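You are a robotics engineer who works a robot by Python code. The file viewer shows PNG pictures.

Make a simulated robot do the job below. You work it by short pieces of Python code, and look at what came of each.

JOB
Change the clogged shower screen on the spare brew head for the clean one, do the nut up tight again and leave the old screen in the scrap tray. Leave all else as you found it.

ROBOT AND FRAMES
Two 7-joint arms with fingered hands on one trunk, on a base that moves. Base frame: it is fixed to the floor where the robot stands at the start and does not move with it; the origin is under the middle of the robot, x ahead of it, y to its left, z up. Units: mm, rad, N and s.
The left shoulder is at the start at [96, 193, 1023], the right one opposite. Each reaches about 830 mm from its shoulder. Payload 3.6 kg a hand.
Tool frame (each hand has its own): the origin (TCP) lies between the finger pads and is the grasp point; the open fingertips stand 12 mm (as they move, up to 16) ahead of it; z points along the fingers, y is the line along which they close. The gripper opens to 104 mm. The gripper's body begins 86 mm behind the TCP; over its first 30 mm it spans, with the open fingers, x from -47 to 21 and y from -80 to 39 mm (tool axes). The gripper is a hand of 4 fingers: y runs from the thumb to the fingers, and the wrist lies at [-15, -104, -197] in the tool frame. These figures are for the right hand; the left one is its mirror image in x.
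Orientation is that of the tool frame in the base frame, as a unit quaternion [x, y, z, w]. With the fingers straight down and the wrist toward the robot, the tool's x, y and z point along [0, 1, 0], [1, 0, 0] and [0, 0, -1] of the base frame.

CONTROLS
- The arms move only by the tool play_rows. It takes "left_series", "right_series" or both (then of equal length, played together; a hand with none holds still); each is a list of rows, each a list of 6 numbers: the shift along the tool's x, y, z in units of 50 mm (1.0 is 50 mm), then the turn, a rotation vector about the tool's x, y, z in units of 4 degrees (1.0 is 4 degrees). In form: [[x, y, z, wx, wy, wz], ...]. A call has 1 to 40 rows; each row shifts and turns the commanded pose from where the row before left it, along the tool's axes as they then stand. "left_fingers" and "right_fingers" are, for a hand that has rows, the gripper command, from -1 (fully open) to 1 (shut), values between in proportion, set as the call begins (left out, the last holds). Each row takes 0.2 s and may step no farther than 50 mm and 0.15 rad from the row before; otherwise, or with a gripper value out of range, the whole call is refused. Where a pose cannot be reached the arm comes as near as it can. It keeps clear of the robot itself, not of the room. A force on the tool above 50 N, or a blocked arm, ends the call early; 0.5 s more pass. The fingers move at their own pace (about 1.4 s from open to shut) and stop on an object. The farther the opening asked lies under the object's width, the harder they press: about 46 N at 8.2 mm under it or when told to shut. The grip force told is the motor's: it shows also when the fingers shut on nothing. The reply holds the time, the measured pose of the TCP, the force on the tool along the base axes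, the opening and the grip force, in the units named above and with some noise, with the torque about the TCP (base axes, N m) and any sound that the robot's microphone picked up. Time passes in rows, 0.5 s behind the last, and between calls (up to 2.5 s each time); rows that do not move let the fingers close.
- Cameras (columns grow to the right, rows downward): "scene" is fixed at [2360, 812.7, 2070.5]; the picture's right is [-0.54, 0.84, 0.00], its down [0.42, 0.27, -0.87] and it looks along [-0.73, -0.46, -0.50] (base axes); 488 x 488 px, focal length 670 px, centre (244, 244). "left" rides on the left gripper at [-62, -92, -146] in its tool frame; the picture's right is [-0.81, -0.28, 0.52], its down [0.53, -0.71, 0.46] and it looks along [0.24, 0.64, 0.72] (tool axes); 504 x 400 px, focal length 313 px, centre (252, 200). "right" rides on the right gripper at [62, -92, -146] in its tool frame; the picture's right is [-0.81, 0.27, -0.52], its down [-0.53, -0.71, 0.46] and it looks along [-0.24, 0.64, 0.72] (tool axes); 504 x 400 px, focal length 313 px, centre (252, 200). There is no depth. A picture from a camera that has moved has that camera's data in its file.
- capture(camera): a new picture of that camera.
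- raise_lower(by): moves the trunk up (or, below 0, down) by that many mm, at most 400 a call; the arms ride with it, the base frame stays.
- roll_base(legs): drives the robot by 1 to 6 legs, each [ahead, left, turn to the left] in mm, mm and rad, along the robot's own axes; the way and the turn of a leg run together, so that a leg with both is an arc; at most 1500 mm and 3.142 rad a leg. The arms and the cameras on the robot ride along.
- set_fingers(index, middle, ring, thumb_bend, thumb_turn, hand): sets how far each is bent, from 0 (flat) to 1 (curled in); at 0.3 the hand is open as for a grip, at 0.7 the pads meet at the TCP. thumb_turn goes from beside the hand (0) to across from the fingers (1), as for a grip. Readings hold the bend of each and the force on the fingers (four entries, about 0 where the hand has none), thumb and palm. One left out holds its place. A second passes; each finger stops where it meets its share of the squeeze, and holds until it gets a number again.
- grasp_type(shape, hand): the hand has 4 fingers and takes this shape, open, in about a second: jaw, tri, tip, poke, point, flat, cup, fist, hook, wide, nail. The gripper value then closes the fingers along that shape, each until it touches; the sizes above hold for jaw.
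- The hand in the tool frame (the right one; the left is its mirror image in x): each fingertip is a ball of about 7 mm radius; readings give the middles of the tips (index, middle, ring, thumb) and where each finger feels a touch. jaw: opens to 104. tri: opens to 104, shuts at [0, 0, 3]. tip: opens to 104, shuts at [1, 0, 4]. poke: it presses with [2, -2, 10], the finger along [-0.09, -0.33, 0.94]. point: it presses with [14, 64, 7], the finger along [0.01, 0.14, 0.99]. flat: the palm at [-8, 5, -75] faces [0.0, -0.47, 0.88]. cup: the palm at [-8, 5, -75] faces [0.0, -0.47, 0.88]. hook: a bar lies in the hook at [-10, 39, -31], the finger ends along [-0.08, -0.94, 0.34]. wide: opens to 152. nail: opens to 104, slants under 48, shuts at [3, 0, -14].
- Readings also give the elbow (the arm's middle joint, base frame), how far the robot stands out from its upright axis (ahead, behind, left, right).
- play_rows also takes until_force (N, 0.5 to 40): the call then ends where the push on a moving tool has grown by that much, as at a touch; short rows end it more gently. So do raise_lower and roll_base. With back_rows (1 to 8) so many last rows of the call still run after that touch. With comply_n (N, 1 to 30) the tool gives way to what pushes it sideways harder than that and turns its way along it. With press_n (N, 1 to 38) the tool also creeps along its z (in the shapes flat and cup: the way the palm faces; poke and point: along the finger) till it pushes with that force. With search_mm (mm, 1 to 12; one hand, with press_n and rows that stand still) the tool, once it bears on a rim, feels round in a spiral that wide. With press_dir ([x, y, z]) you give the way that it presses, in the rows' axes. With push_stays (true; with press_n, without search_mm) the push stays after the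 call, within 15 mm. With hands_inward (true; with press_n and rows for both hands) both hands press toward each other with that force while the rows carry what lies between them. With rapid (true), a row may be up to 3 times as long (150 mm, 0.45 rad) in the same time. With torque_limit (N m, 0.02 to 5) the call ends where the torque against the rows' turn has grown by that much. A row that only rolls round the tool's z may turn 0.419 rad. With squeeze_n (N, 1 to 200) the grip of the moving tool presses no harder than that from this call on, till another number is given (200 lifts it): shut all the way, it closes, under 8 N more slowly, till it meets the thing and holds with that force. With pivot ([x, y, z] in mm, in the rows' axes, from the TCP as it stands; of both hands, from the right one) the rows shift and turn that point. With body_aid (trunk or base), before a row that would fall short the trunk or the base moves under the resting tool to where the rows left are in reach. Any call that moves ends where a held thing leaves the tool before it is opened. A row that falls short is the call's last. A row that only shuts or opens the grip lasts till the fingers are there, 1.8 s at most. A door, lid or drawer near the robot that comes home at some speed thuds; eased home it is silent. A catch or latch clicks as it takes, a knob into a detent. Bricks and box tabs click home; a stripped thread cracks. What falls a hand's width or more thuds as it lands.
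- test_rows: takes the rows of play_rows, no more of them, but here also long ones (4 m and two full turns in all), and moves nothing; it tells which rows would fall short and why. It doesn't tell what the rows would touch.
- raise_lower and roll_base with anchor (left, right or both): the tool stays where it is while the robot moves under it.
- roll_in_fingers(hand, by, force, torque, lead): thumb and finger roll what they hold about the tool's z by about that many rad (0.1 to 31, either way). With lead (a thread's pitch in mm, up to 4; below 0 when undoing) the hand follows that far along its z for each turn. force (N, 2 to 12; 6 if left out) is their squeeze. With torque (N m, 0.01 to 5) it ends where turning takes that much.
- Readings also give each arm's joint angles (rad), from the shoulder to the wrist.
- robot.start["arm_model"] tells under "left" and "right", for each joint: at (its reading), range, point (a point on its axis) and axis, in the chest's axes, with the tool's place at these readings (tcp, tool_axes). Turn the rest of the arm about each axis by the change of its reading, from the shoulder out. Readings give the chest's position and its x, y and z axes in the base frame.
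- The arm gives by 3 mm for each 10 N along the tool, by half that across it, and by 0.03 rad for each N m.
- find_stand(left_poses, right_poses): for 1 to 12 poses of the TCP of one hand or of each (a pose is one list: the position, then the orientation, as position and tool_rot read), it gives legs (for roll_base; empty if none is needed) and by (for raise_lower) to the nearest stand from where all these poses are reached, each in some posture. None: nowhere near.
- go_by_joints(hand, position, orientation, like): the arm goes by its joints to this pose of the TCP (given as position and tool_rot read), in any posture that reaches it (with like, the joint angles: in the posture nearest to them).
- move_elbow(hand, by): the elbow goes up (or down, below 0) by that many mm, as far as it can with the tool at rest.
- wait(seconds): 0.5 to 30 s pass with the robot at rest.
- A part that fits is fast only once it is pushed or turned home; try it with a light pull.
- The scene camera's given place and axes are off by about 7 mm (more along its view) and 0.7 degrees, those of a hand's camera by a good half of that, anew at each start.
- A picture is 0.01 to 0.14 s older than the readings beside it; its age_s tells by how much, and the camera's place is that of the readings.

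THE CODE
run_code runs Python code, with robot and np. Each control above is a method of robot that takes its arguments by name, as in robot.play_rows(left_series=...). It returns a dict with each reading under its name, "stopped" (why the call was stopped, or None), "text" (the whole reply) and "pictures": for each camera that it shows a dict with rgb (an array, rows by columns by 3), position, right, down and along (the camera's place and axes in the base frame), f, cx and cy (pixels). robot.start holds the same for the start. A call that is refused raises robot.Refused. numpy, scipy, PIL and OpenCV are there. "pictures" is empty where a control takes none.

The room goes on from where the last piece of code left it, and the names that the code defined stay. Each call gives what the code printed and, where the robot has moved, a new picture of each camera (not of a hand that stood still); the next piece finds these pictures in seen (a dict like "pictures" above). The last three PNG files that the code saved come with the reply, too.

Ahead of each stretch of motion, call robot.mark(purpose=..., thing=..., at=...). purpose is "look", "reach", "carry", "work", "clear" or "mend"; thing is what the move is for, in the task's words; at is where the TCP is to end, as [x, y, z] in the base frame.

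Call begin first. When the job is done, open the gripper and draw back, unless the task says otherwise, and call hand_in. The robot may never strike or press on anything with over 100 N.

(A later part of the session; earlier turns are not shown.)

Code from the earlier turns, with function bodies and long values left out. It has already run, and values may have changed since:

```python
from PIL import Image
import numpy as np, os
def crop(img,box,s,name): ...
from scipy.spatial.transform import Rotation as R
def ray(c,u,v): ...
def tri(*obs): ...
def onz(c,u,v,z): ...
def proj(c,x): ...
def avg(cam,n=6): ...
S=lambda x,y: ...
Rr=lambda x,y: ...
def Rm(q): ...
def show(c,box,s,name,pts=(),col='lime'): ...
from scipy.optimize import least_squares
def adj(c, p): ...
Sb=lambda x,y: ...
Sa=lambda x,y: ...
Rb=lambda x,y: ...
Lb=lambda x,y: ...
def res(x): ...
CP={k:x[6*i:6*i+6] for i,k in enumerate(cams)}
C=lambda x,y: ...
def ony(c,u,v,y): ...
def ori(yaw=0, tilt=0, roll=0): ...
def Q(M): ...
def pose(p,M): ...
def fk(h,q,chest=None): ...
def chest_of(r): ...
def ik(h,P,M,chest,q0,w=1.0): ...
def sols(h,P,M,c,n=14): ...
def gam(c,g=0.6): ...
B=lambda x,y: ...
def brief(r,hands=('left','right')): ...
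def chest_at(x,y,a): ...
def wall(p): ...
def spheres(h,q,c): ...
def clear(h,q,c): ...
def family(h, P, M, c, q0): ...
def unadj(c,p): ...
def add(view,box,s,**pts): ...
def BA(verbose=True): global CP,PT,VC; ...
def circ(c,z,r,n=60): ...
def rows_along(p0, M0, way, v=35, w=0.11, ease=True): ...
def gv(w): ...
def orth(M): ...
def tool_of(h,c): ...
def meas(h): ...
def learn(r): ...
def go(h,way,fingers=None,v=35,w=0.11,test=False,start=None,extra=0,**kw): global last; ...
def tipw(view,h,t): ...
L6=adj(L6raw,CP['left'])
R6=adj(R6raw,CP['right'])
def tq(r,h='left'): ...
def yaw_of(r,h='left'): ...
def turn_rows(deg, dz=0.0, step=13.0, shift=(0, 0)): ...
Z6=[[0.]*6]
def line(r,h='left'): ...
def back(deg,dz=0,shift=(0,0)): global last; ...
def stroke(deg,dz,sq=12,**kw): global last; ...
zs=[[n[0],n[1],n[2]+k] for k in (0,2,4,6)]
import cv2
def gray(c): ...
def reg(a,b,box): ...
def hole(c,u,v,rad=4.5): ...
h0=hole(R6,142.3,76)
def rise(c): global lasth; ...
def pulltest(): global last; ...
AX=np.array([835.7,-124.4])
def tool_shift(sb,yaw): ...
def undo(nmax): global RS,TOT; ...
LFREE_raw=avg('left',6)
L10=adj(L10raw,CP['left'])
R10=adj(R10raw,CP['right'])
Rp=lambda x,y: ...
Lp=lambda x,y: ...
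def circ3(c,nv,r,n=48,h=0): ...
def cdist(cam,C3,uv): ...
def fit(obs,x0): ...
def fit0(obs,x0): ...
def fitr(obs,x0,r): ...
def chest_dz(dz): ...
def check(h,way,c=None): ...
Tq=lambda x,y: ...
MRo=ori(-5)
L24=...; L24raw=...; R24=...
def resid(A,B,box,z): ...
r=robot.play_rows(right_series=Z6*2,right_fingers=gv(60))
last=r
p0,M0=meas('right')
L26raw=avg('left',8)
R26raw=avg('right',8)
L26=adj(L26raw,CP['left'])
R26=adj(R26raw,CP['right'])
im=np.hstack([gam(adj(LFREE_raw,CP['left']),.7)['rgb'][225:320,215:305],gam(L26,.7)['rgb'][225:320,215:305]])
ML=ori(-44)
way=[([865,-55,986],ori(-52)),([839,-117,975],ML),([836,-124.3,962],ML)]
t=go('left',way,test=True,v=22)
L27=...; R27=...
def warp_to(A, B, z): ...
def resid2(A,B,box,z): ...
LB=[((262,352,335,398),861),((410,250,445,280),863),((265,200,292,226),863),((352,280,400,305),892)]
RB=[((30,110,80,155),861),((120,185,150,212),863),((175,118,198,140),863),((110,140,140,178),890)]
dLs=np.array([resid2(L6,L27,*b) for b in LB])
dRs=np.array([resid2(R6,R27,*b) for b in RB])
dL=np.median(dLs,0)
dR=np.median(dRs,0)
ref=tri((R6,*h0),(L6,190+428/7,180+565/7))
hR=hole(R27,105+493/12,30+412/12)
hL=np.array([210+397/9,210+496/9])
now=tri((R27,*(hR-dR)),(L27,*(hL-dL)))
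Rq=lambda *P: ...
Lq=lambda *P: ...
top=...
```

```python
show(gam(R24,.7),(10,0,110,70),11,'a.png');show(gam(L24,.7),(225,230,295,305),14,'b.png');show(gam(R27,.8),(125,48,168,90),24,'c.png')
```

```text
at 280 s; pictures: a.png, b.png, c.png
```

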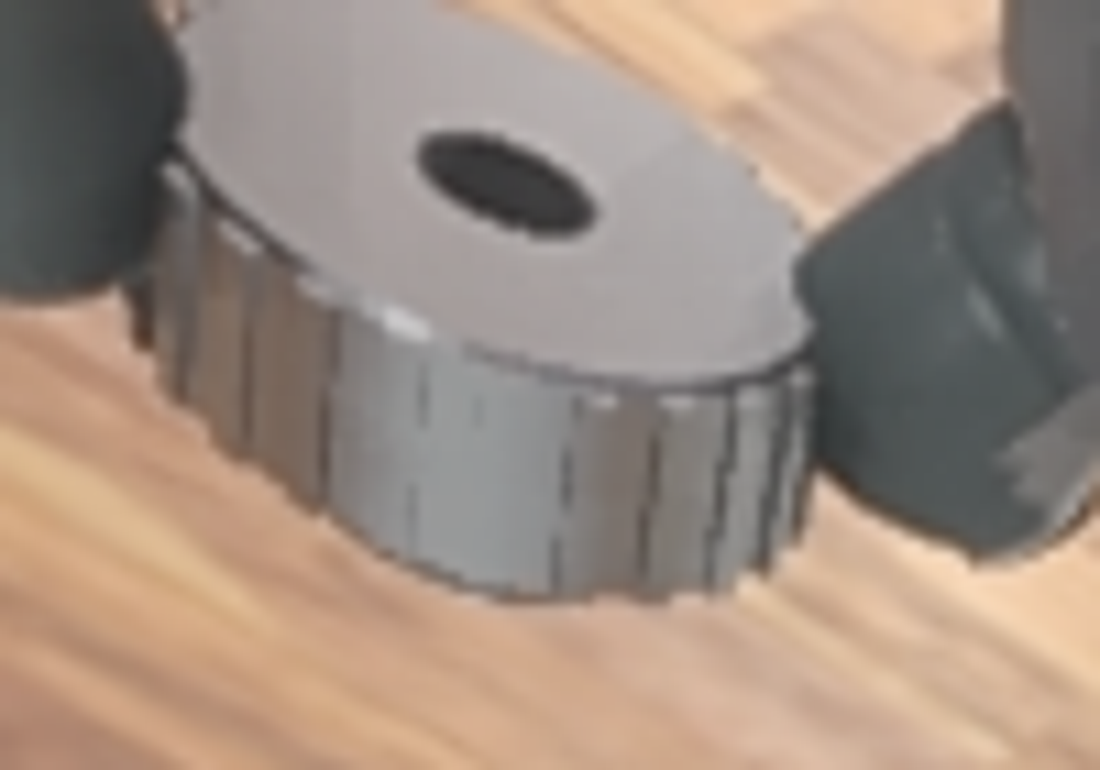

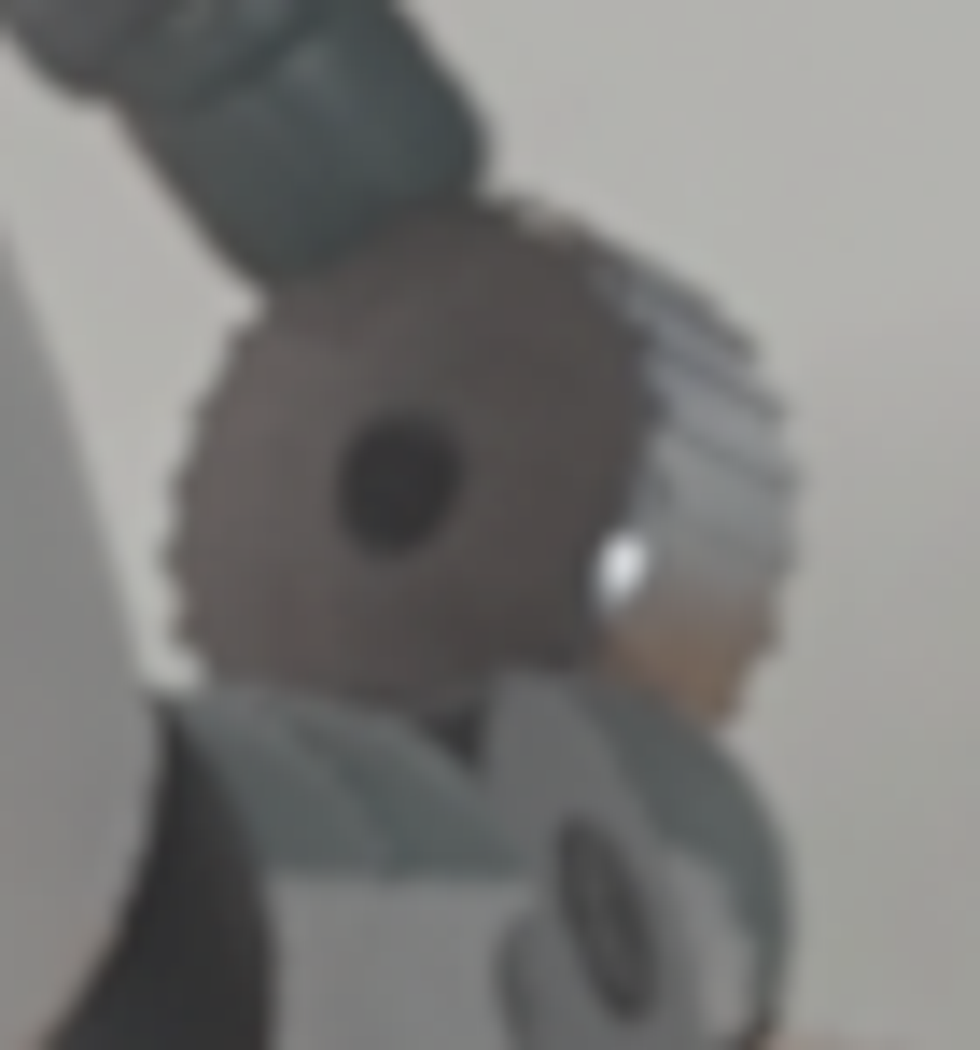

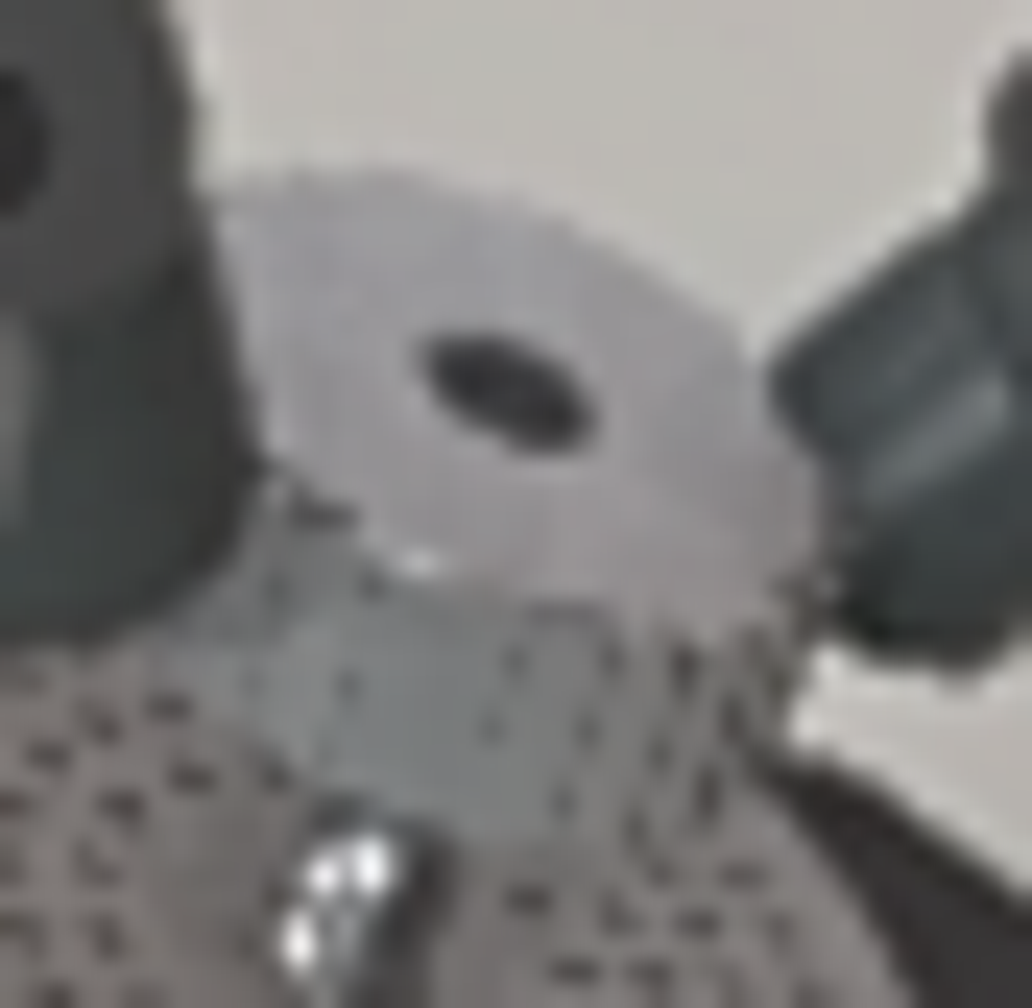

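```python
def in_tool(c,T):
    p,M=T;d=dict(c);d['position']=M.T@(c['position']-p)
    for k in ('right','down','along'):d[k]=M.T@c[k]
    return d
T24=tool_of('left',L24raw);T27=meas('left')
cR24=in_tool(R24,T24);cL24=in_tool(L24,T24);cR27=in_tool(R27,T27)
P1=lambda x,y:(cR24,np.array([10+x/11,y/11]));P2=lambda x,y:(cL24,np.array([225+x/14,230+y/14]));P3=lambda x,y:(cR27,np.array([125+x/24,48+y/24]))
def nrm(P,a,b):
    c,u=P(*a);_,v=P(*b);n_=np.cross(ray(c,*u)[1],ray(c,*v)[1]);return n_/np.linalg.norm(n_)
N1=[nrm(P1,*l) for l in [((338,320),(322,505)),((255,258),(246,455)),((425,360),(411,550)),((573,410),(557,585)),((657,415),(642,590)),((735,405),(711,590))]]
N2=[nrm(P2,*l) for l in [((650,340),(785,420)),((680,425),(790,485)),((615,285),(750,365))]]
N3=[nrm(P3,*l) for l in [((610,640),(562,810)),((687,655),(632,830)),((518,655),(490,730)),((350,685),(320,755))]]
for N in (N1,N2,N3): print(np.mean(N,0).round(3),np.round([n_[2] for n_ in N],3))
A=np.array(N1+N2+N3);print('axis',np.linalg.lstsq(A[:,:2],-A[:,2],rcond=None)[0])
print('centre',tri((cR24,*P1(507,185)[1]),(cL24,*P2(400,483)[1]),(cR27,*P3(507,392)[1])))
def fit1(obs,ctr,r):
    c,u=ctr
    def f(x):
        p,d=ray(c,*u);X=p+d*x[0]
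        return [cdist(c,circ3(X,[x[1],x[2],1],r,90),uv) for c,uv in obs]
    s=least_squares(f,[np.linalg.norm(c['position']),0,0],x_scale=[10,.03,.03]);return s.x.round(3),np.linalg.norm(c['position']).round(),np.abs(s.fun).mean().round(2)
t1=[P1(*p) for p in [(185,140),(230,205),(310,270),(440,335),(560,370),(660,385),(760,370),(812,330),(795,215),(720,145),(610,70),(500,20),(205,5)]]
t2=[P2(*p) for p in [(245,320),(200,405),(172,500),(170,580),(190,660),(380,708),(570,660),(625,520),(652,400),(630,310),(570,235),(480,200)]]
t3=[P3(*p) for p in [(220,185),(300,172),(400,173),(540,210),(640,260),(740,330),(815,480),(790,590),(700,628),(570,605),(430,565),(320,505),(265,450)]]
for t_,ct in ((t1,P1(507,185)),(t2,P2(400,483)),(t3,P3(507,392))): print(fit1(t_,ct,12))
```

```text
[ 0.074 -0.997 -0.006] [-0.034 -0.021 -0.01   0.004  0.023  0.005]
[ 0.834 -0.549  0.045] [0.04  0.051 0.045]
[ 0.555 -0.83   0.01 ] [ 0.059  0.045 -0.008 -0.054]
axis [-0.0523745  -0.01183476]
centre (array([ 2.2, -0.1,  1.9]), [0.3, 0.9, 1.2])
(array([ 1.9426e+02, -7.0000e-02, -3.0000e-02]), np.float64(193.0), np.float64(0.18))
(array([ 1.88559e+02,  2.80000e-02, -8.90000e-02]), np.float64(182.0), np.float64(0.9))
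(array([ 3.20616e+02, -7.20000e-02, -2.30000e-02]), np.float64(322.0), np.float64(0.19))
at 280 s; pictures: none, as the robot has not moved
```

```python
ax=np.array([-0.06,-0.02,1]);ax/=np.linalg.norm(ax);bt=np.array([-1.5,-1.35,17.3])
p0,M0=meas('left')
def upright(M):
    a=M@ax;v=np.cross(a,[0,0,-1]);return R.from_rotvec(v/np.linalg.norm(v)*np.arcsin(np.linalg.norm(v))).as_matrix()@M
MU=upright(M0);Bw=p0+M0@bt+[1.75,-0.9,0];print(Bw)
go('left',[(Bw+[0,0,-4]-MU@bt,MU)],v=2,w=.03,start=(p0,M0),until_force=2,extra=1);line(last)
L28=adj(avg('left',8),CP['left']);R28=adj(avg('right',8),CP['right'])
def nutpos(Lc,Rc,uR,uL=(254.1,265.1)):
    dL=np.median([resid2(L6,Lc,*b) for b in LB],0);dR=np.median([resid2(R6,Rc,*b) for b in RB],0)
    hR=hole(Rc,*uR);t=tri((Rc,*(hR-dR)),(Lc,*(np.array(uL)-dL)));print(hR,dL,dR,t,t[0]-ref[0]);return t[0]-ref[0]
nutpos(L28,R28,(145.3,68.3));print(meas('left')[0])
show(gam(R28,.7),(105,30,185,110),12,'a.png');show(gam(L28,.6),(210,210,310,320),9,'b.png')
```

```text
[ 834.61367596 -125.69439656  944.72926613]
stopped: None clock 281.5
left pos [836.4, -124.2, 957.7] yaw -44.2 z [ 0.063  0.031 -0.998] F [0.1, -0.4, -1.0] T [0.02, 0.03, -0.07] w 20.1 g 5.4
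   q [1.728, 0.019, -1.623, 1.004, 1.126, -0.82, 0.429] elbow [597.7, 188.7, 1198.4] ff [4.6, 0.0, 0.0, 0.0, 4.5, 0.0] tips [[0.2, 16.3, 4.2], [8.8, -2.0, -58.2], [25.6, -5.0, -65.2], [-0.9, -18.1, 2.4]]
base [235.9, 46.7, -0.078] out [663.0, 260.0, 260.0, 534.0] chest [260.8, 44.5, 1259.9] [0.9422, -0.0718, -0.3272] [-478.0, 58.0]
left joints allow a turn about the tool's z of : [0.524, -1.222]
stops so far : 1
281.5 yaw -44.2 pos [836.4, -124.2, 957.7] Fm None F [0.1, -0.4, -1.0] T [0.02, 0.03, -0.07] w 20.1 touch [[0.3, 13.4, 4.0], None, None, [-1.6, -12.2, 3.0]] None {}
[146.90997556  66.51429808] [ 0.57 -2.  ] [1.06  0.495] (array([ 838.2, -123.2,  956.6]), [1.0, 1.0]) [ 1.2  0.7 10. ]
[ 836.8602469  -126.38664187  958.39287546]
at 282 s; pictures: scene, left, a.png, b.png
```

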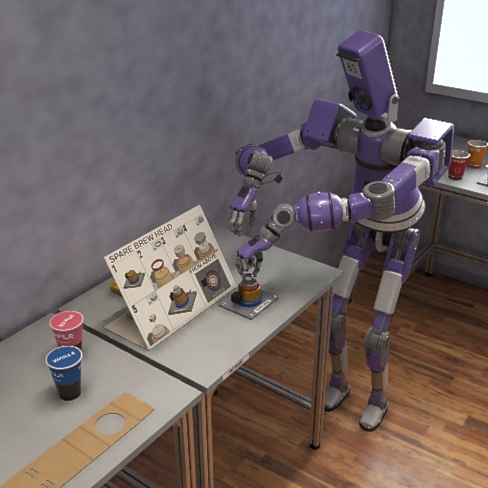

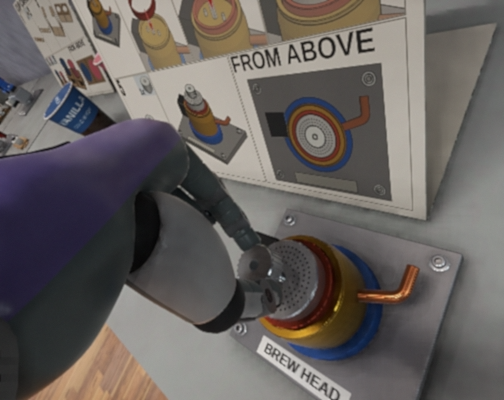

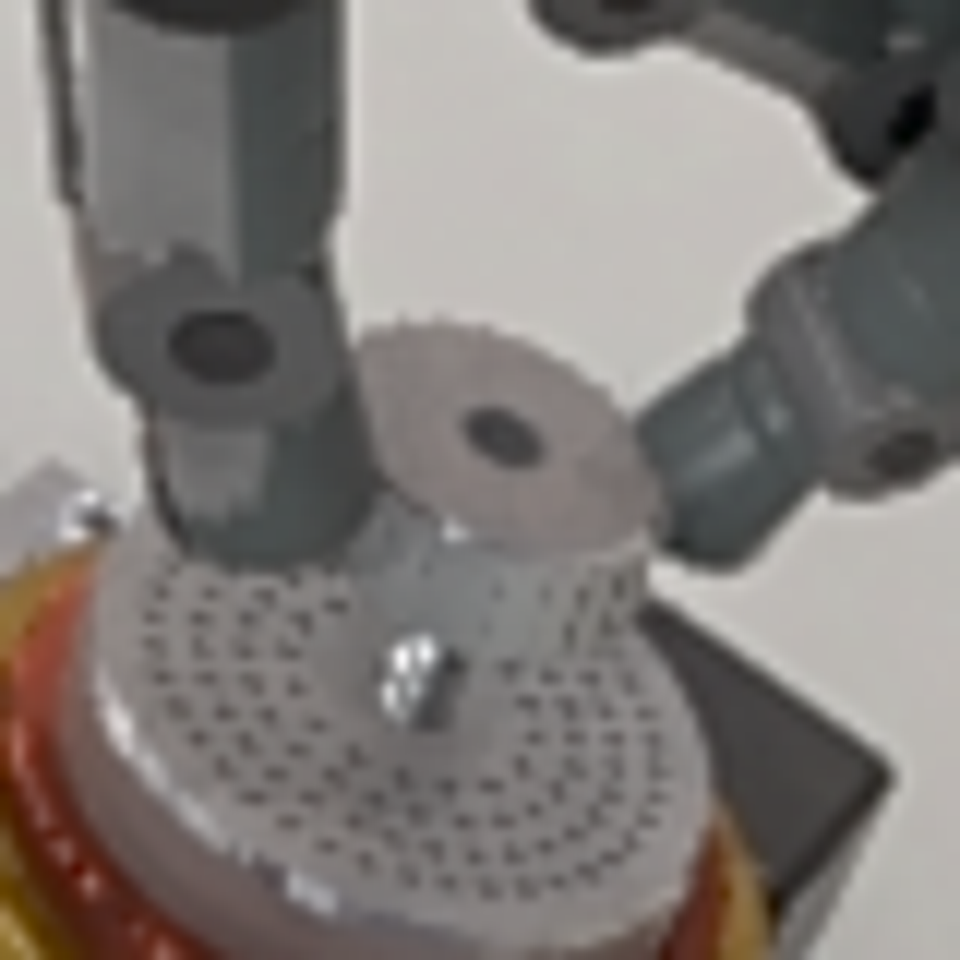

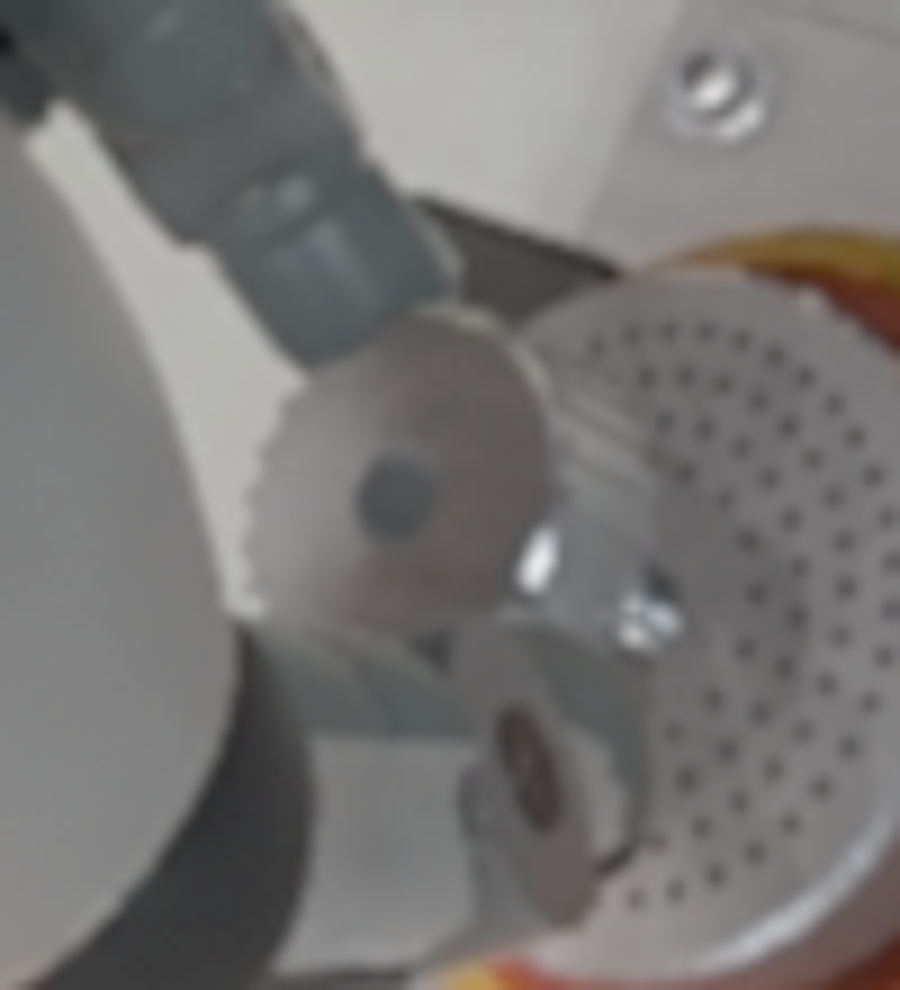

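```python
p0,M0=meas('left')
go('left',[(p0+[-0.9,-0.6,-2],M0),(p0+[-0.9,-0.6,-8],M0)],v=1.5,start=(p0,M0),until_force=1.8,extra=2);line(last)
L29=adj(avg('left',8),CP['left']);R29=adj(avg('right',8),CP['right'])
nutpos(L29,R29,(145,71));print(meas('left')[0])
show(gam(R29,.7),(105,30,185,110),12,'a.png');show(gam(L29,.6),(210,210,310,320),9,'b.png')
```

```text
stopped: stopped in row 5 (left hand): the force on the tool changed by as much as was asked; the commanded pose now lies on the row's line, as far along as the tool got clock 283.1
left pos [835.0, -126.5, 953.4] yaw -44.1 z [ 0.062  0.028 -0.998] F [0.2, -0.5, -0.8] T [0.0, -0.04, -0.02] w 20.2 g 5.6
   q [1.719, 0.016, -1.625, 1.002, 1.115, -0.817, 0.436] elbow [599.9, 189.4, 1192.1] ff [4.8, 0.0, 0.0, 0.0, 4.7, 0.1] tips [[-0.5, 15.2, 3.4], [8.8, -2.0, -58.2], [25.6, -5.0, -65.2], [-0.9, -18.1, 2.4]]
base [236.0, 46.7, -0.078] out [662.0, 260.0, 260.0, 534.0] chest [260.6, 44.5, 1259.9] [0.9423, -0.0718, -0.3271] [-479.0, 58.0]
left joints allow a turn about the tool's z of : [0.524, -1.047]
stops so far : 1
stopped in row 5 (left hand) : the force on the tool changed by as much as was asked; the commanded pose now lies on the row's line, as far along as the tool got
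283.1 yaw -44.1 pos [835.0, -126.5, 953.4] Fm None F [0.2, -0.5, -0.8] T [0.0, -0.04, -0.02] w 20.2 touch [[0.5, 11.7, 4.1], None, None, [-1.6, -12.7, 3.1]] stopped in row 5 (left hand): the force on the tool changed by as much as was asked; the commanded pose now lies on the row's line, as far along as the tool got {'stopped in row 5 (left hand)': "the force on the tool changed by as much as was asked; the commanded pose now lies on the row's line, as far along as the tool got"}
[145.53484234  71.53702322] [-1.335 -0.915] [0.84 0.41] (array([ 836.4, -124.4,  952.6]), [0.4, 0.4]) [-0.6 -0.5  6. ]
[ 835.50409402 -126.97630918  955.83599022]
at 283 s; pictures: scene, left, a.png, b.png
```

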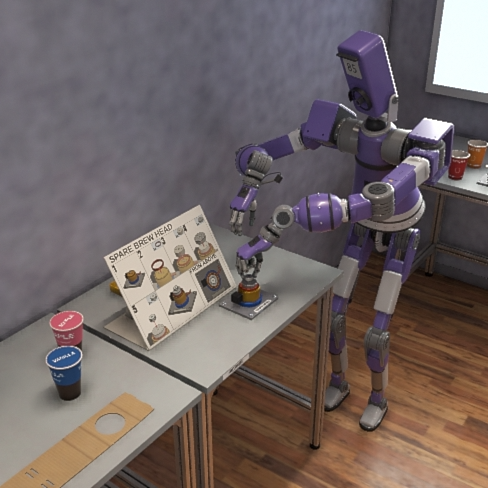

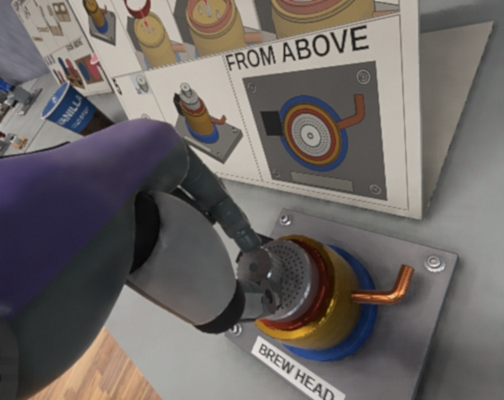

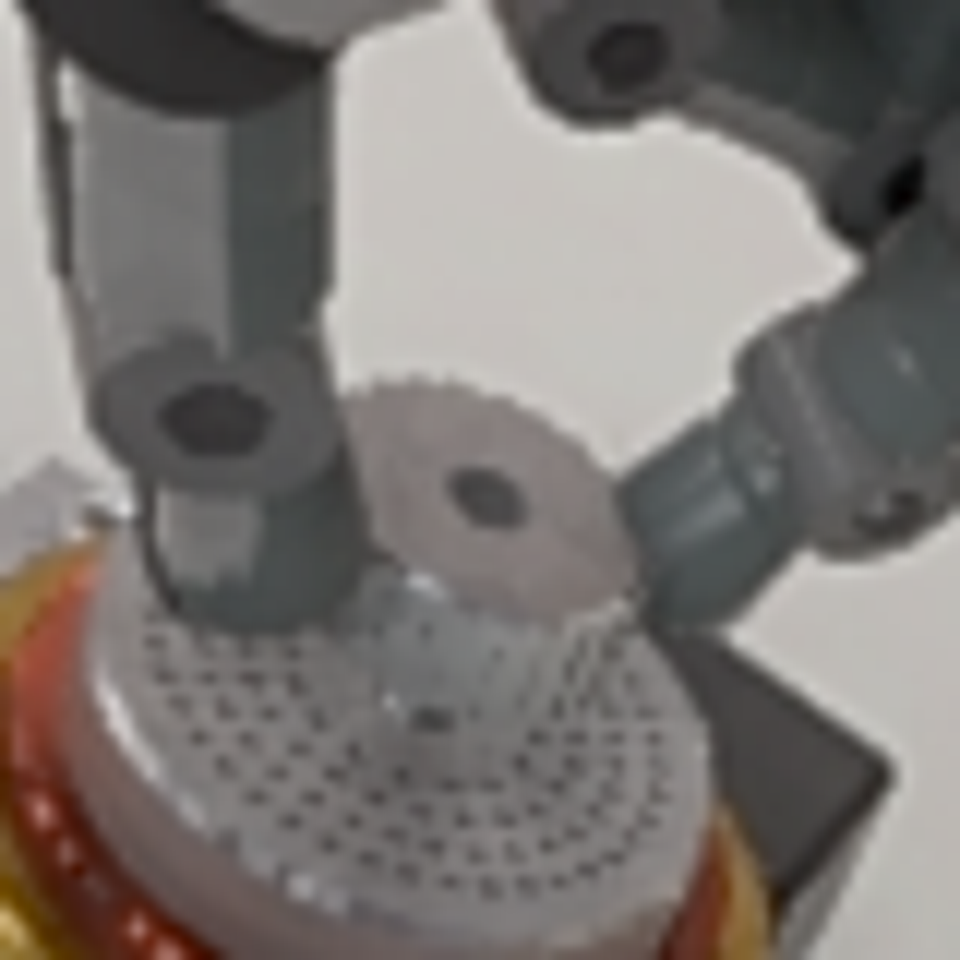

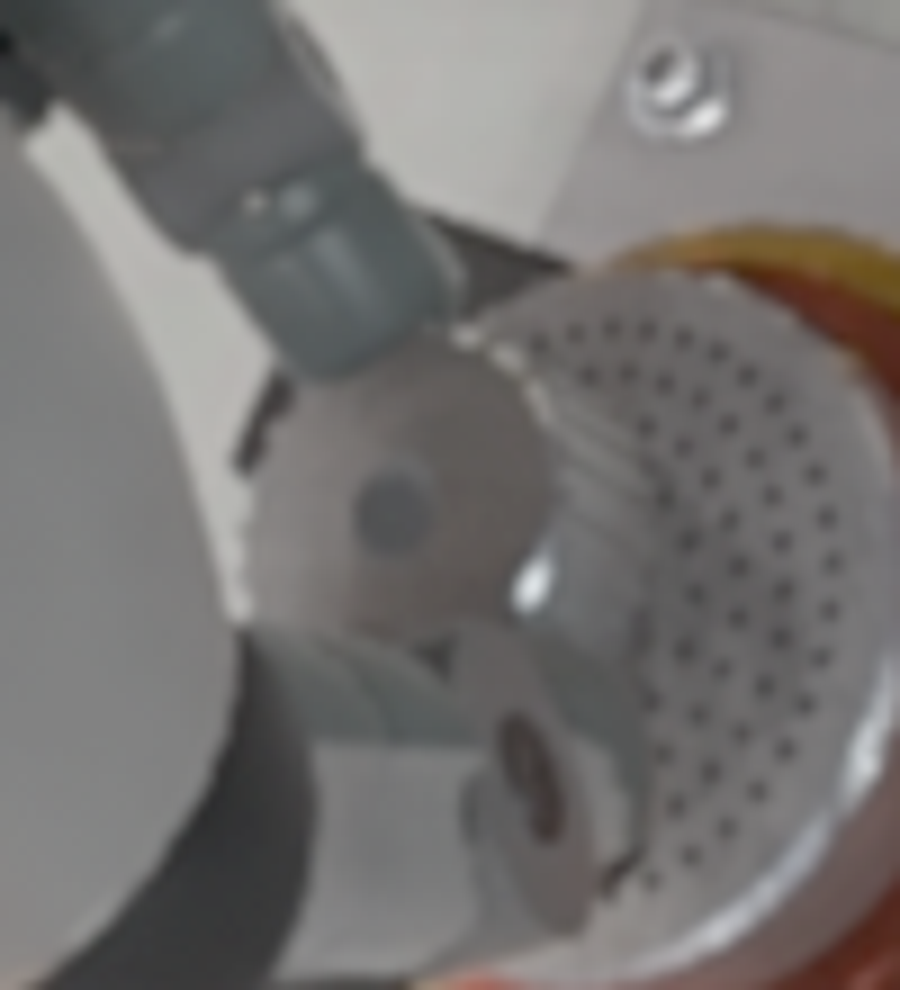

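```python
nutpos(L29,R29,(145,71),(210+393/9,210+513/9))
lasth=np.array([145.5,71.5]);print(rise(R29))
cR=in_tool(R29,(np.zeros(3),np.eye(3)))
show(gam(R29,.8),(125,53,168,98),22,'a.png',list(circ3(onz(R29,145.53,71.54,954),[0,0,1],12.3,30))+list(circ3(onz(R29,145.53,71.54,954),[0,0,1],12.3,30,h=-11)))
```

```text
[145.53484234  71.53702322] [-1.335 -0.915] [0.84 0.41] (array([ 838.1, -123.7,  950.8]), [0.8, 0.8]) [1.1 0.2 4.2]
(5.19, array([0.12, 0.04]))
at 283 s; pictures: a.png
```

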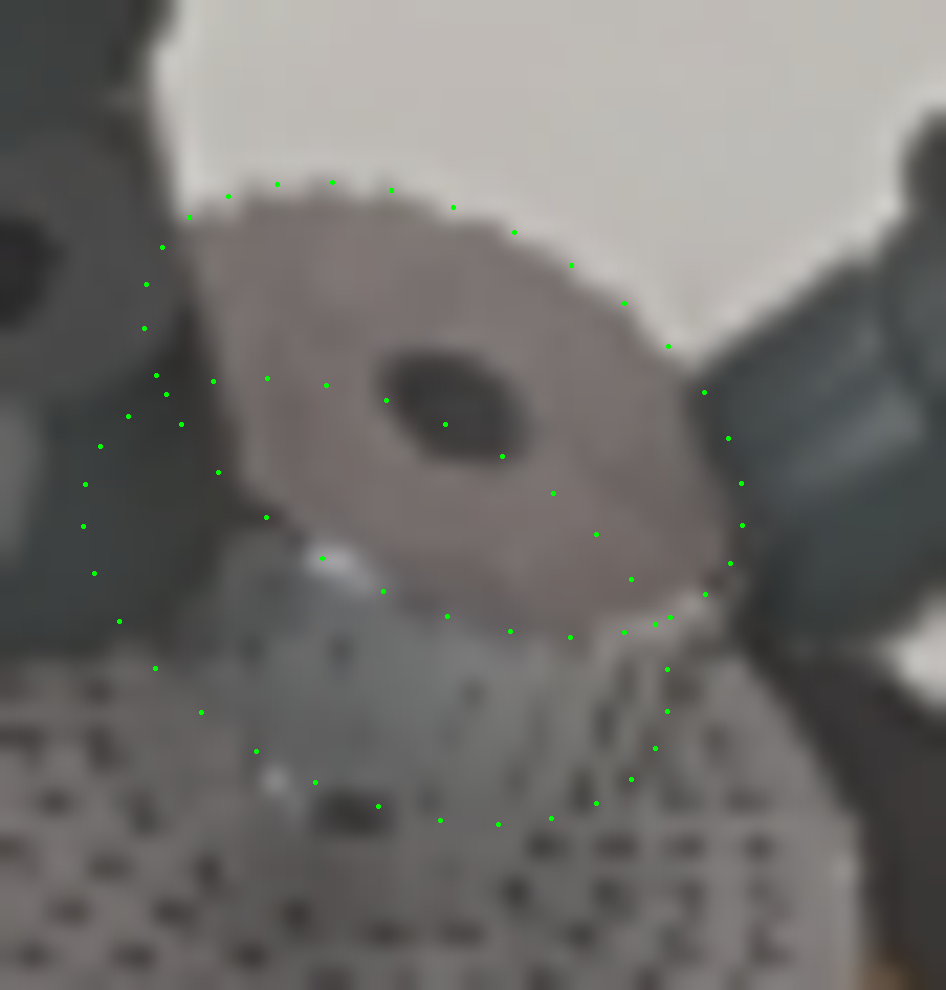

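```python
def ax_rows(deg,step=11.):
    k=int(np.ceil(abs(deg)/step))+1;wt=np.ones(k);wt[0]=wt[-1]=.5;wt/=wt.sum()
    return [[0,0,0]+list(map(float,ax*(-deg*w_/4))) for w_ in wt]
piv=[-1.3,-2.0,17.3]
rows=ax_rows(50)+ax_rows(-78)
print(robot.test_rows(left_series=rows)['text'])
robot.mark(purpose='work',thing='nut',at=[836.,-124.3,947.])
r=robot.play_rows(left_series=Z6+ax_rows(50)+Z6,pivot=piv,press_n=2,press_dir=ax.tolist());line(r);last=r
r=robot.play_rows(left_series=ax_rows(-78)+Z6*2,pivot=piv,press_n=2.5,press_dir=ax.tolist(),torque_limit=0.2);line(r);last=r
R30=adj(avg('right',8),CP['right']);L30=adj(avg('left',6),CP['left']);print(rise(R30))
show(gam(R30,.7),(105,30,185,110),12,'a.png');show(gam(L30,.6),(210,210,310,320),9,'b.png')
```

```text
every row is in reach
left fingertips at the last pose, as now bent (base frame): [[841.0, -141.0, 949.0], [840.0, -121.0, 1012.0], [854.0, -114.0, 1019.0], [829.0, -109.0, 950.0]]
285.1 yaw 5.9 pos [837.1, -125.6, 952.8] Fm None F [0.3, -2.3, 1.5] T [0.04, 0.04, -0.13] w 20.9 touch [[0.1, 12.4, 3.3], None, None, [-0.9, -13.5, 3.0]] None {}
287.5 yaw -71.7 pos [835.1, -125.5, 951.4] Fm [0.99, 2.91, 1.9] F [0.9, 3.4, 2.5] T [0.03, 0.02, 0.03] w 19.2 touch [[-0.8, 11.4, 4.0], None, None, [-1.0, -11.4, 3.0]] None {}
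(4.67, array([0.19, 0.07]))
at 288 s; pictures: scene, left, a.png, b.png
```

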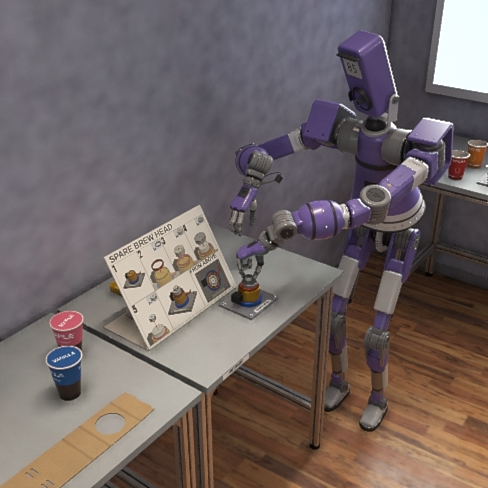

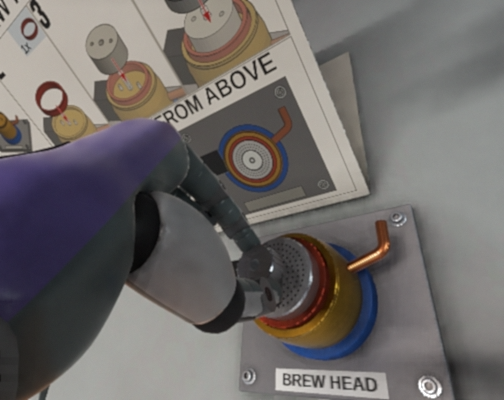

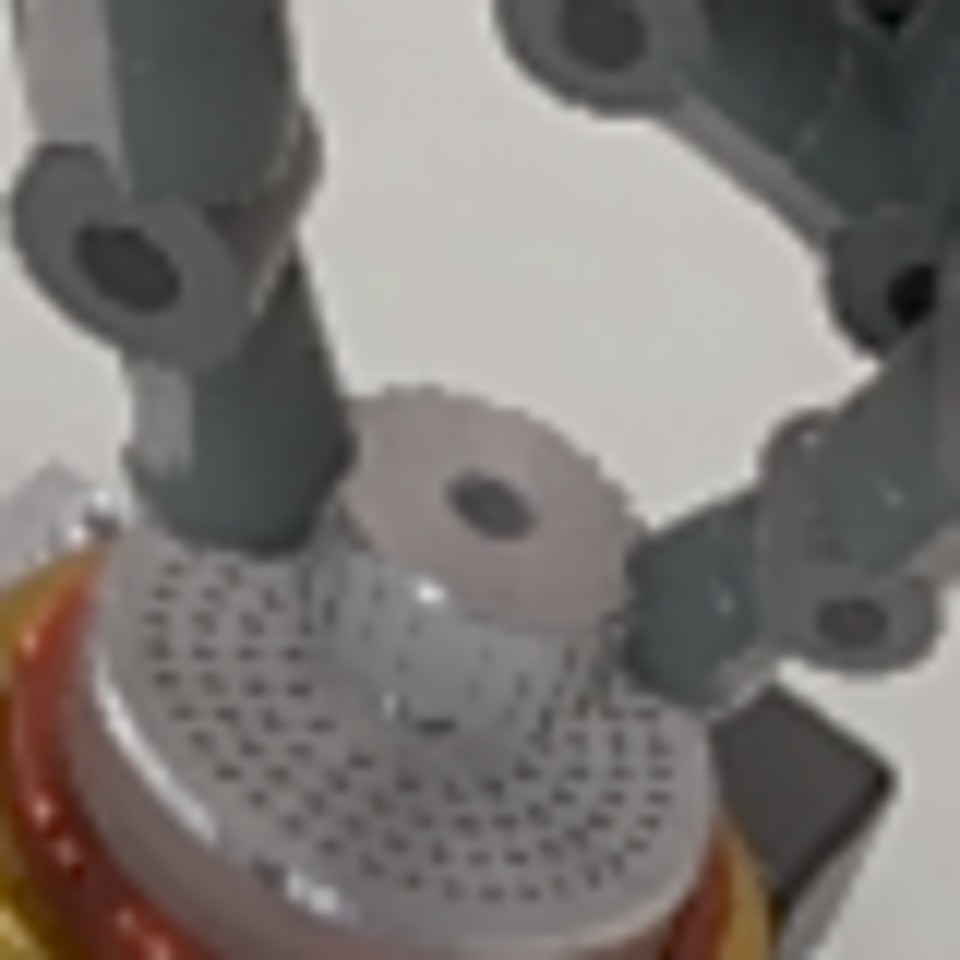

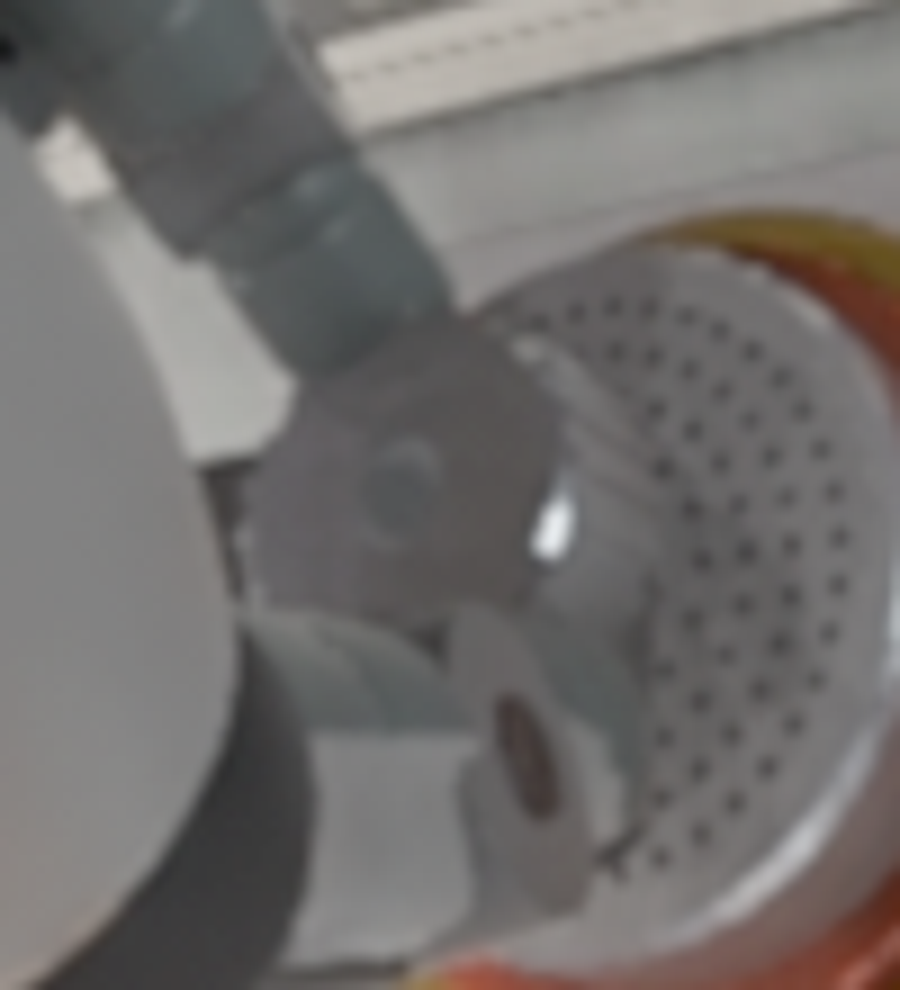

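```python
r=robot.play_rows(left_series=[[0,0,-0.022,0,0,0]]*3+Z6*2,until_force=4.5);line(r);last=r
R31=adj(avg('right',8),CP['right']);print(rise(R31),meas('left')[0])
```

```text
288.9 yaw -71.7 pos [835.1, -125.6, 951.7] Fm [3.11, 3.87, -2.39] F [1.0, 1.9, -0.1] T [0.0, -0.02, 0.02] w 19.3 touch [[-0.1, 12.5, 4.0], None, None, [0.8, -12.0, 2.7]] stopped in row 5 (left hand): the force on the tool changed by as much as was asked; the commanded pose now lies on the row's line, as far along as the tool got {'stopped in row 5 (left hand)': "the force on the tool changed by as much as was asked; the commanded pose now lies on the row's line, as far along as the tool got"}
(4.7, array([0.25, 0.09])) [ 836.38111792 -126.11714899  953.9176395 ]
at 289 s; pictures: scene
```

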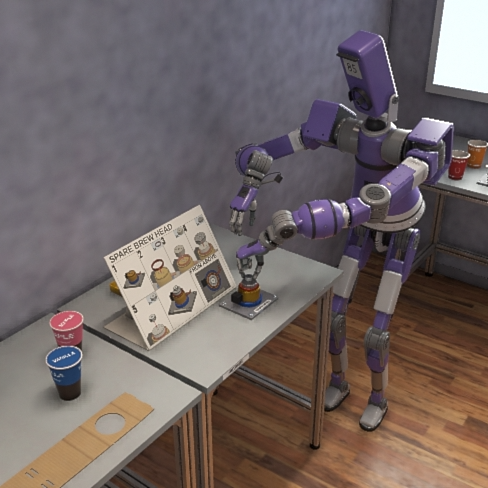

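```python
robot.mark(purpose='work',thing='nut',at=[835.7,-124.4,946.])
p0=(np.array(last['left_position'])+meas('left')[0]-[0.6,-0.8,0.7])/2;M0=meas('left')[1]
rows=Z6+rows_along(p0,M0,[([835.7,-124.4,951.2],ori(10))],v=10,w=0.3)
rows=[r_ for r_ in rows]
print(np.round(rows,2))
```

```text
[[ 0.    0.    0.    0.    0.    0.  ]
 [ 0.   -0.    0.    0.11 -0.07 -2.7 ]
 [ 0.   -0.    0.    0.14 -0.08 -3.41]
 [ 0.   -0.    0.01  0.17 -0.1  -4.11]
 [ 0.   -0.    0.01  0.17 -0.1  -4.11]
 [ 0.   -0.    0.    0.14 -0.08 -3.41]
 [ 0.    0.    0.    0.11 -0.07 -2.7 ]]
at 289 s; pictures: none, as the robot has not moved
```

```python
rows=Z6*2+rows_along(p0,M0,[([835.7,-124.4,951.2],ori(-66))],v=10,w=0.14)+turn_rows(76,0,18)
r=robot.play_rows(left_series=rows,left_fingers=gv(33));line(r);last=r;BK=[np.array(r['left_position'])]
RS=4.7;HIST=[]
def down_stroke(deg=82,tl=0.14,sq=12):
    global RS
    r=stroke(-deg,-0.23*deg/82,sq=sq,torque_limit=tl)
    c=adj(avg('right',4),CP['right']);rs=rise(c);RS=rs[0];HIST.append(RS);print('   rise',rs,'g',r['left_grasp_force'])
    show(gam(c,.7),(110,45,180,110),14,'b.png',zs)
    return r
def ret(deg=82):
    e=(AX-np.mean(BK[-2:],0)[:2])*0.3
    dz=np.clip(0.3*((946.3+RS+0.23)-BK[-1][2]),-0.8,0.8)
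    r=back(deg,dz,tool_shift(e,yaw_of(last)));BK.append(np.array(r['left_position']))
def doup(nmax,first=False):
    for i in range(nmax):
        if not(first and i==0): ret(10-yaw_of(last))
        r=down_stroke()
        if r['stopped'] or RS<0.45 or np.hypot(*r['left_mean force'][:2])>8: return 'check'
    return 'on'
print(doup(5,True))
```

```text
292.0 yaw 10.3 pos [834.5, -124.8, 952.8] Fm None F [0.4, -0.7, -0.2] T [-0.01, 0.05, -0.01] w 34.2 touch None None {}
295.6 yaw -72.1 pos [836.9, -126.4, 951.8] Fm [1.22, 0.93, 0.29] F [1.4, 0.3, 0.0] T [-0.02, 0.01, 0.04] w 19.7 touch [[-1.1, 13.5, 3.7], None, None, [-0.1, -11.5, 3.0]] None {}
   rise (4.45, array([0.18, 0.06])) g 11.6
298.4 yaw 10.5 pos [836.8, -126.3, 951.8] Fm None F [0.3, 0.1, 1.4] T [0.01, -0.03, 0.01] w 32.4 touch None None {}
301.8 yaw -71.9 pos [836.4, -124.7, 951.1] Fm [0.43, 0.51, -0.19] F [-0.3, 0.6, -0.8] T [-0.01, -0.01, 0.02] w 20.7 touch [[-2.0, 13.3, 4.1], None, None, [0.7, -12.7, 3.1]] None {}
   rise (4.17, array([0.07, 0.02])) g 11.2
304.5 yaw 10.3 pos [836.5, -124.4, 951.4] Fm None F [0.7, 0.3, 0.6] T [0.0, -0.01, 0.01] w 33.7 touch None None {}
308.1 yaw -71.9 pos [836.0, -124.4, 950.8] Fm [1.2, -0.55, 0.12] F [1.4, -1.2, -0.3] T [-0.01, 0.01, 0.02] w 21.4 touch [[-0.7, 13.1, 3.7], None, None, [1.2, -11.6, 3.1]] None {}
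   rise (4.06, array([0.09, 0.03])) g 10.0
310.9 yaw 10.0 pos [835.2, -125.5, 951.1] Fm None F [0.3, 0.1, -0.7] T [-0.05, -0.03, -0.02] w 33.9 touch None None {}
314.2 yaw -71.8 pos [835.1, -126.0, 951.0] Fm [0.14, -0.03, 0.17] F [1.2, -0.3, -0.8] T [-0.04, -0.03, 0.02] w 20.5 touch [[0.5, 12.2, 3.8], None, None, [-0.9, -12.1, 3.3]] None {}
   rise (3.78, array([0.19, 0.06])) g 5.4
316.9 yaw 10.1 pos [836.0, -125.5, 949.7] Fm None F [0.3, 0.8, 0.0] T [-0.03, 0.03, -0.03] w 32.5 touch None None {}
320.1 yaw -72.2 pos [836.1, -125.9, 949.3] Fm [2.14, 0.66, 0.07] F [2.5, -0.3, 0.1] T [0.0, 0.02, 0.04] w 20.1 touch [[-1.7, 12.4, 3.7], None, None, [-0.4, -12.1, 1.8]] None {}
   rise (3.58, array([0.25, 0.09])) g 11.9
on
at 320 s; pictures: scene, left, b.png
```

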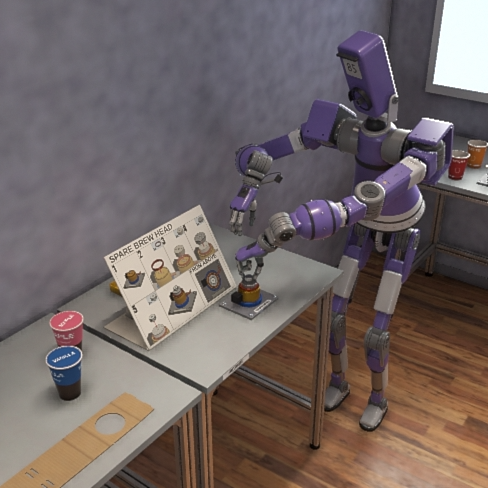

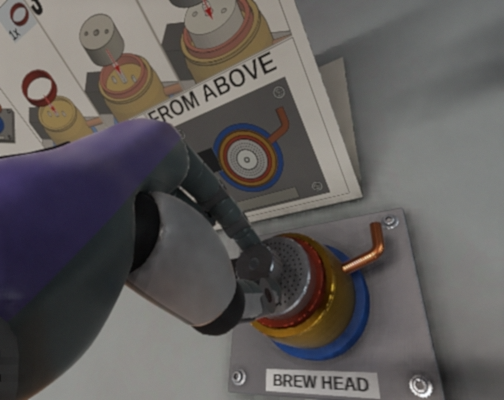

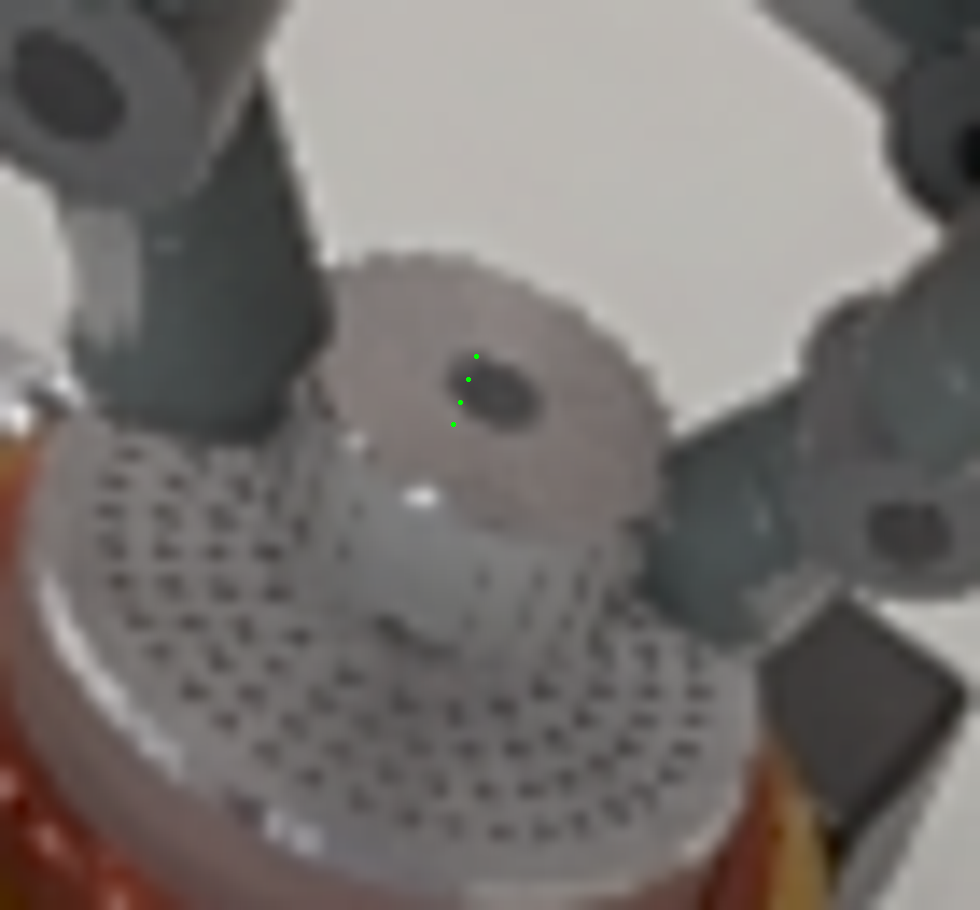

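```python
print(doup(7))
```

```text
323.0 yaw 10.2 pos [834.8, -125.0, 949.6] Fm None F [0.4, -0.4, 0.8] T [-0.03, 0.02, 0.0] w 33.2 touch None None {}
326.2 yaw -71.7 pos [835.9, -124.9, 950.3] Fm [2.87, -0.5, -0.09] F [3.1, -0.3, 0.8] T [-0.04, -0.01, 0.02] w 20.5 touch [[-0.9, 12.6, 3.7], None, None, [0.8, -11.9, 2.4]] None {}
   rise (3.37, array([0.06, 0.02])) g 12.1
329.1 yaw 10.0 pos [836.1, -122.6, 950.9] Fm None F [0.9, -0.3, 0.4] T [-0.07, -0.01, 0.02] w 33.5 touch None None {}
332.4 yaw -72.4 pos [837.8, -124.5, 950.9] Fm [3.2, -0.09, -0.2] F [4.3, -1.9, 0.1] T [-0.03, -0.06, 0.05] w 18.8 touch [[-1.4, 13.4, 4.5], None, None, [-0.6, -12.7, 3.0]] None {}
   rise (3.22, array([-0.04, -0.01])) g 11.6
336.4 yaw 10.5 pos [834.3, -125.3, 950.3] Fm None F [-0.5, 0.3, -0.8] T [0.02, 0.01, 0.01] w 32.4 touch None None {}
340.1 yaw -71.5 pos [836.2, -123.8, 950.4] Fm [1.74, -1.16, 0.44] F [2.6, -0.3, 0.1] T [-0.01, -0.03, 0.02] w 19.5 touch [[-0.1, 12.1, 4.0], None, None, [-0.4, -11.8, 2.7]] None {}
   rise (2.98, array([0.03, 0.01])) g 12.4
343.0 yaw 9.7 pos [835.7, -123.3, 950.8] Fm None F [0.6, 0.1, -0.1] T [-0.03, 0.02, -0.01] w 33.1 touch None None {}
346.5 yaw -72.3 pos [836.6, -124.0, 950.4] Fm [3.06, -1.08, 0.07] F [4.0, -1.2, -0.9] T [-0.03, 0.0, 0.03] w 15.4 touch [[-1.3, 12.1, 5.1], None, None, [0.2, -12.3, 3.0]] None {}
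   rise (2.77, array([0.03, 0.01])) g 11.9
349.3 yaw 10.0 pos [836.0, -123.8, 950.9] Fm None F [0.2, 0.8, -0.3] T [-0.01, 0.02, 0.01] w 34.0 touch None None {}
352.6 yaw -71.6 pos [836.9, -124.8, 949.4] Fm [1.43, 0.36, 0.42] F [0.6, -0.1, 1.2] T [0.01, 0.01, 0.01] w 20.0 touch [[0.1, 13.0, 4.2], None, None, [0.6, -11.9, 3.3]] None {}
   rise (2.41, array([0.21, 0.07])) g 11.6
355.4 yaw 9.4 pos [836.1, -124.9, 949.8] Fm None F [0.2, 0.9, 0.0] T [0.0, 0.0, 0.01] w 33.7 touch None None {}
359.1 yaw -72.2 pos [835.6, -125.2, 949.8] Fm [2.06, 0.8, 0.17] F [2.7, 0.9, 0.6] T [-0.02, -0.02, 0.06] w 19.8 touch [[-1.0, 13.0, 3.3], None, None, [0.8, -11.7, 3.7]] None {}
   rise (2.26, array([0.09, 0.03])) g 11.8
361.8 yaw 10.0 pos [834.8, -124.2, 949.0] Fm None F [-0.3, -0.8, -0.1] T [0.01, -0.02, 0.03] w 33.7 touch None None {}
364.9 yaw -72.1 pos [836.3, -124.2, 949.7] Fm [4.14, 0.01, -0.27] F [4.6, 0.3, 0.5] T [0.03, -0.02, 0.02] w 20.9 touch [[-2.0, 12.2, 4.3], None, None, [0.3, -12.4, 2.5]] None {}
   rise (2.04, array([0.1 , 0.04])) g 11.6
on
at 365 s; pictures: scene, b.png
```

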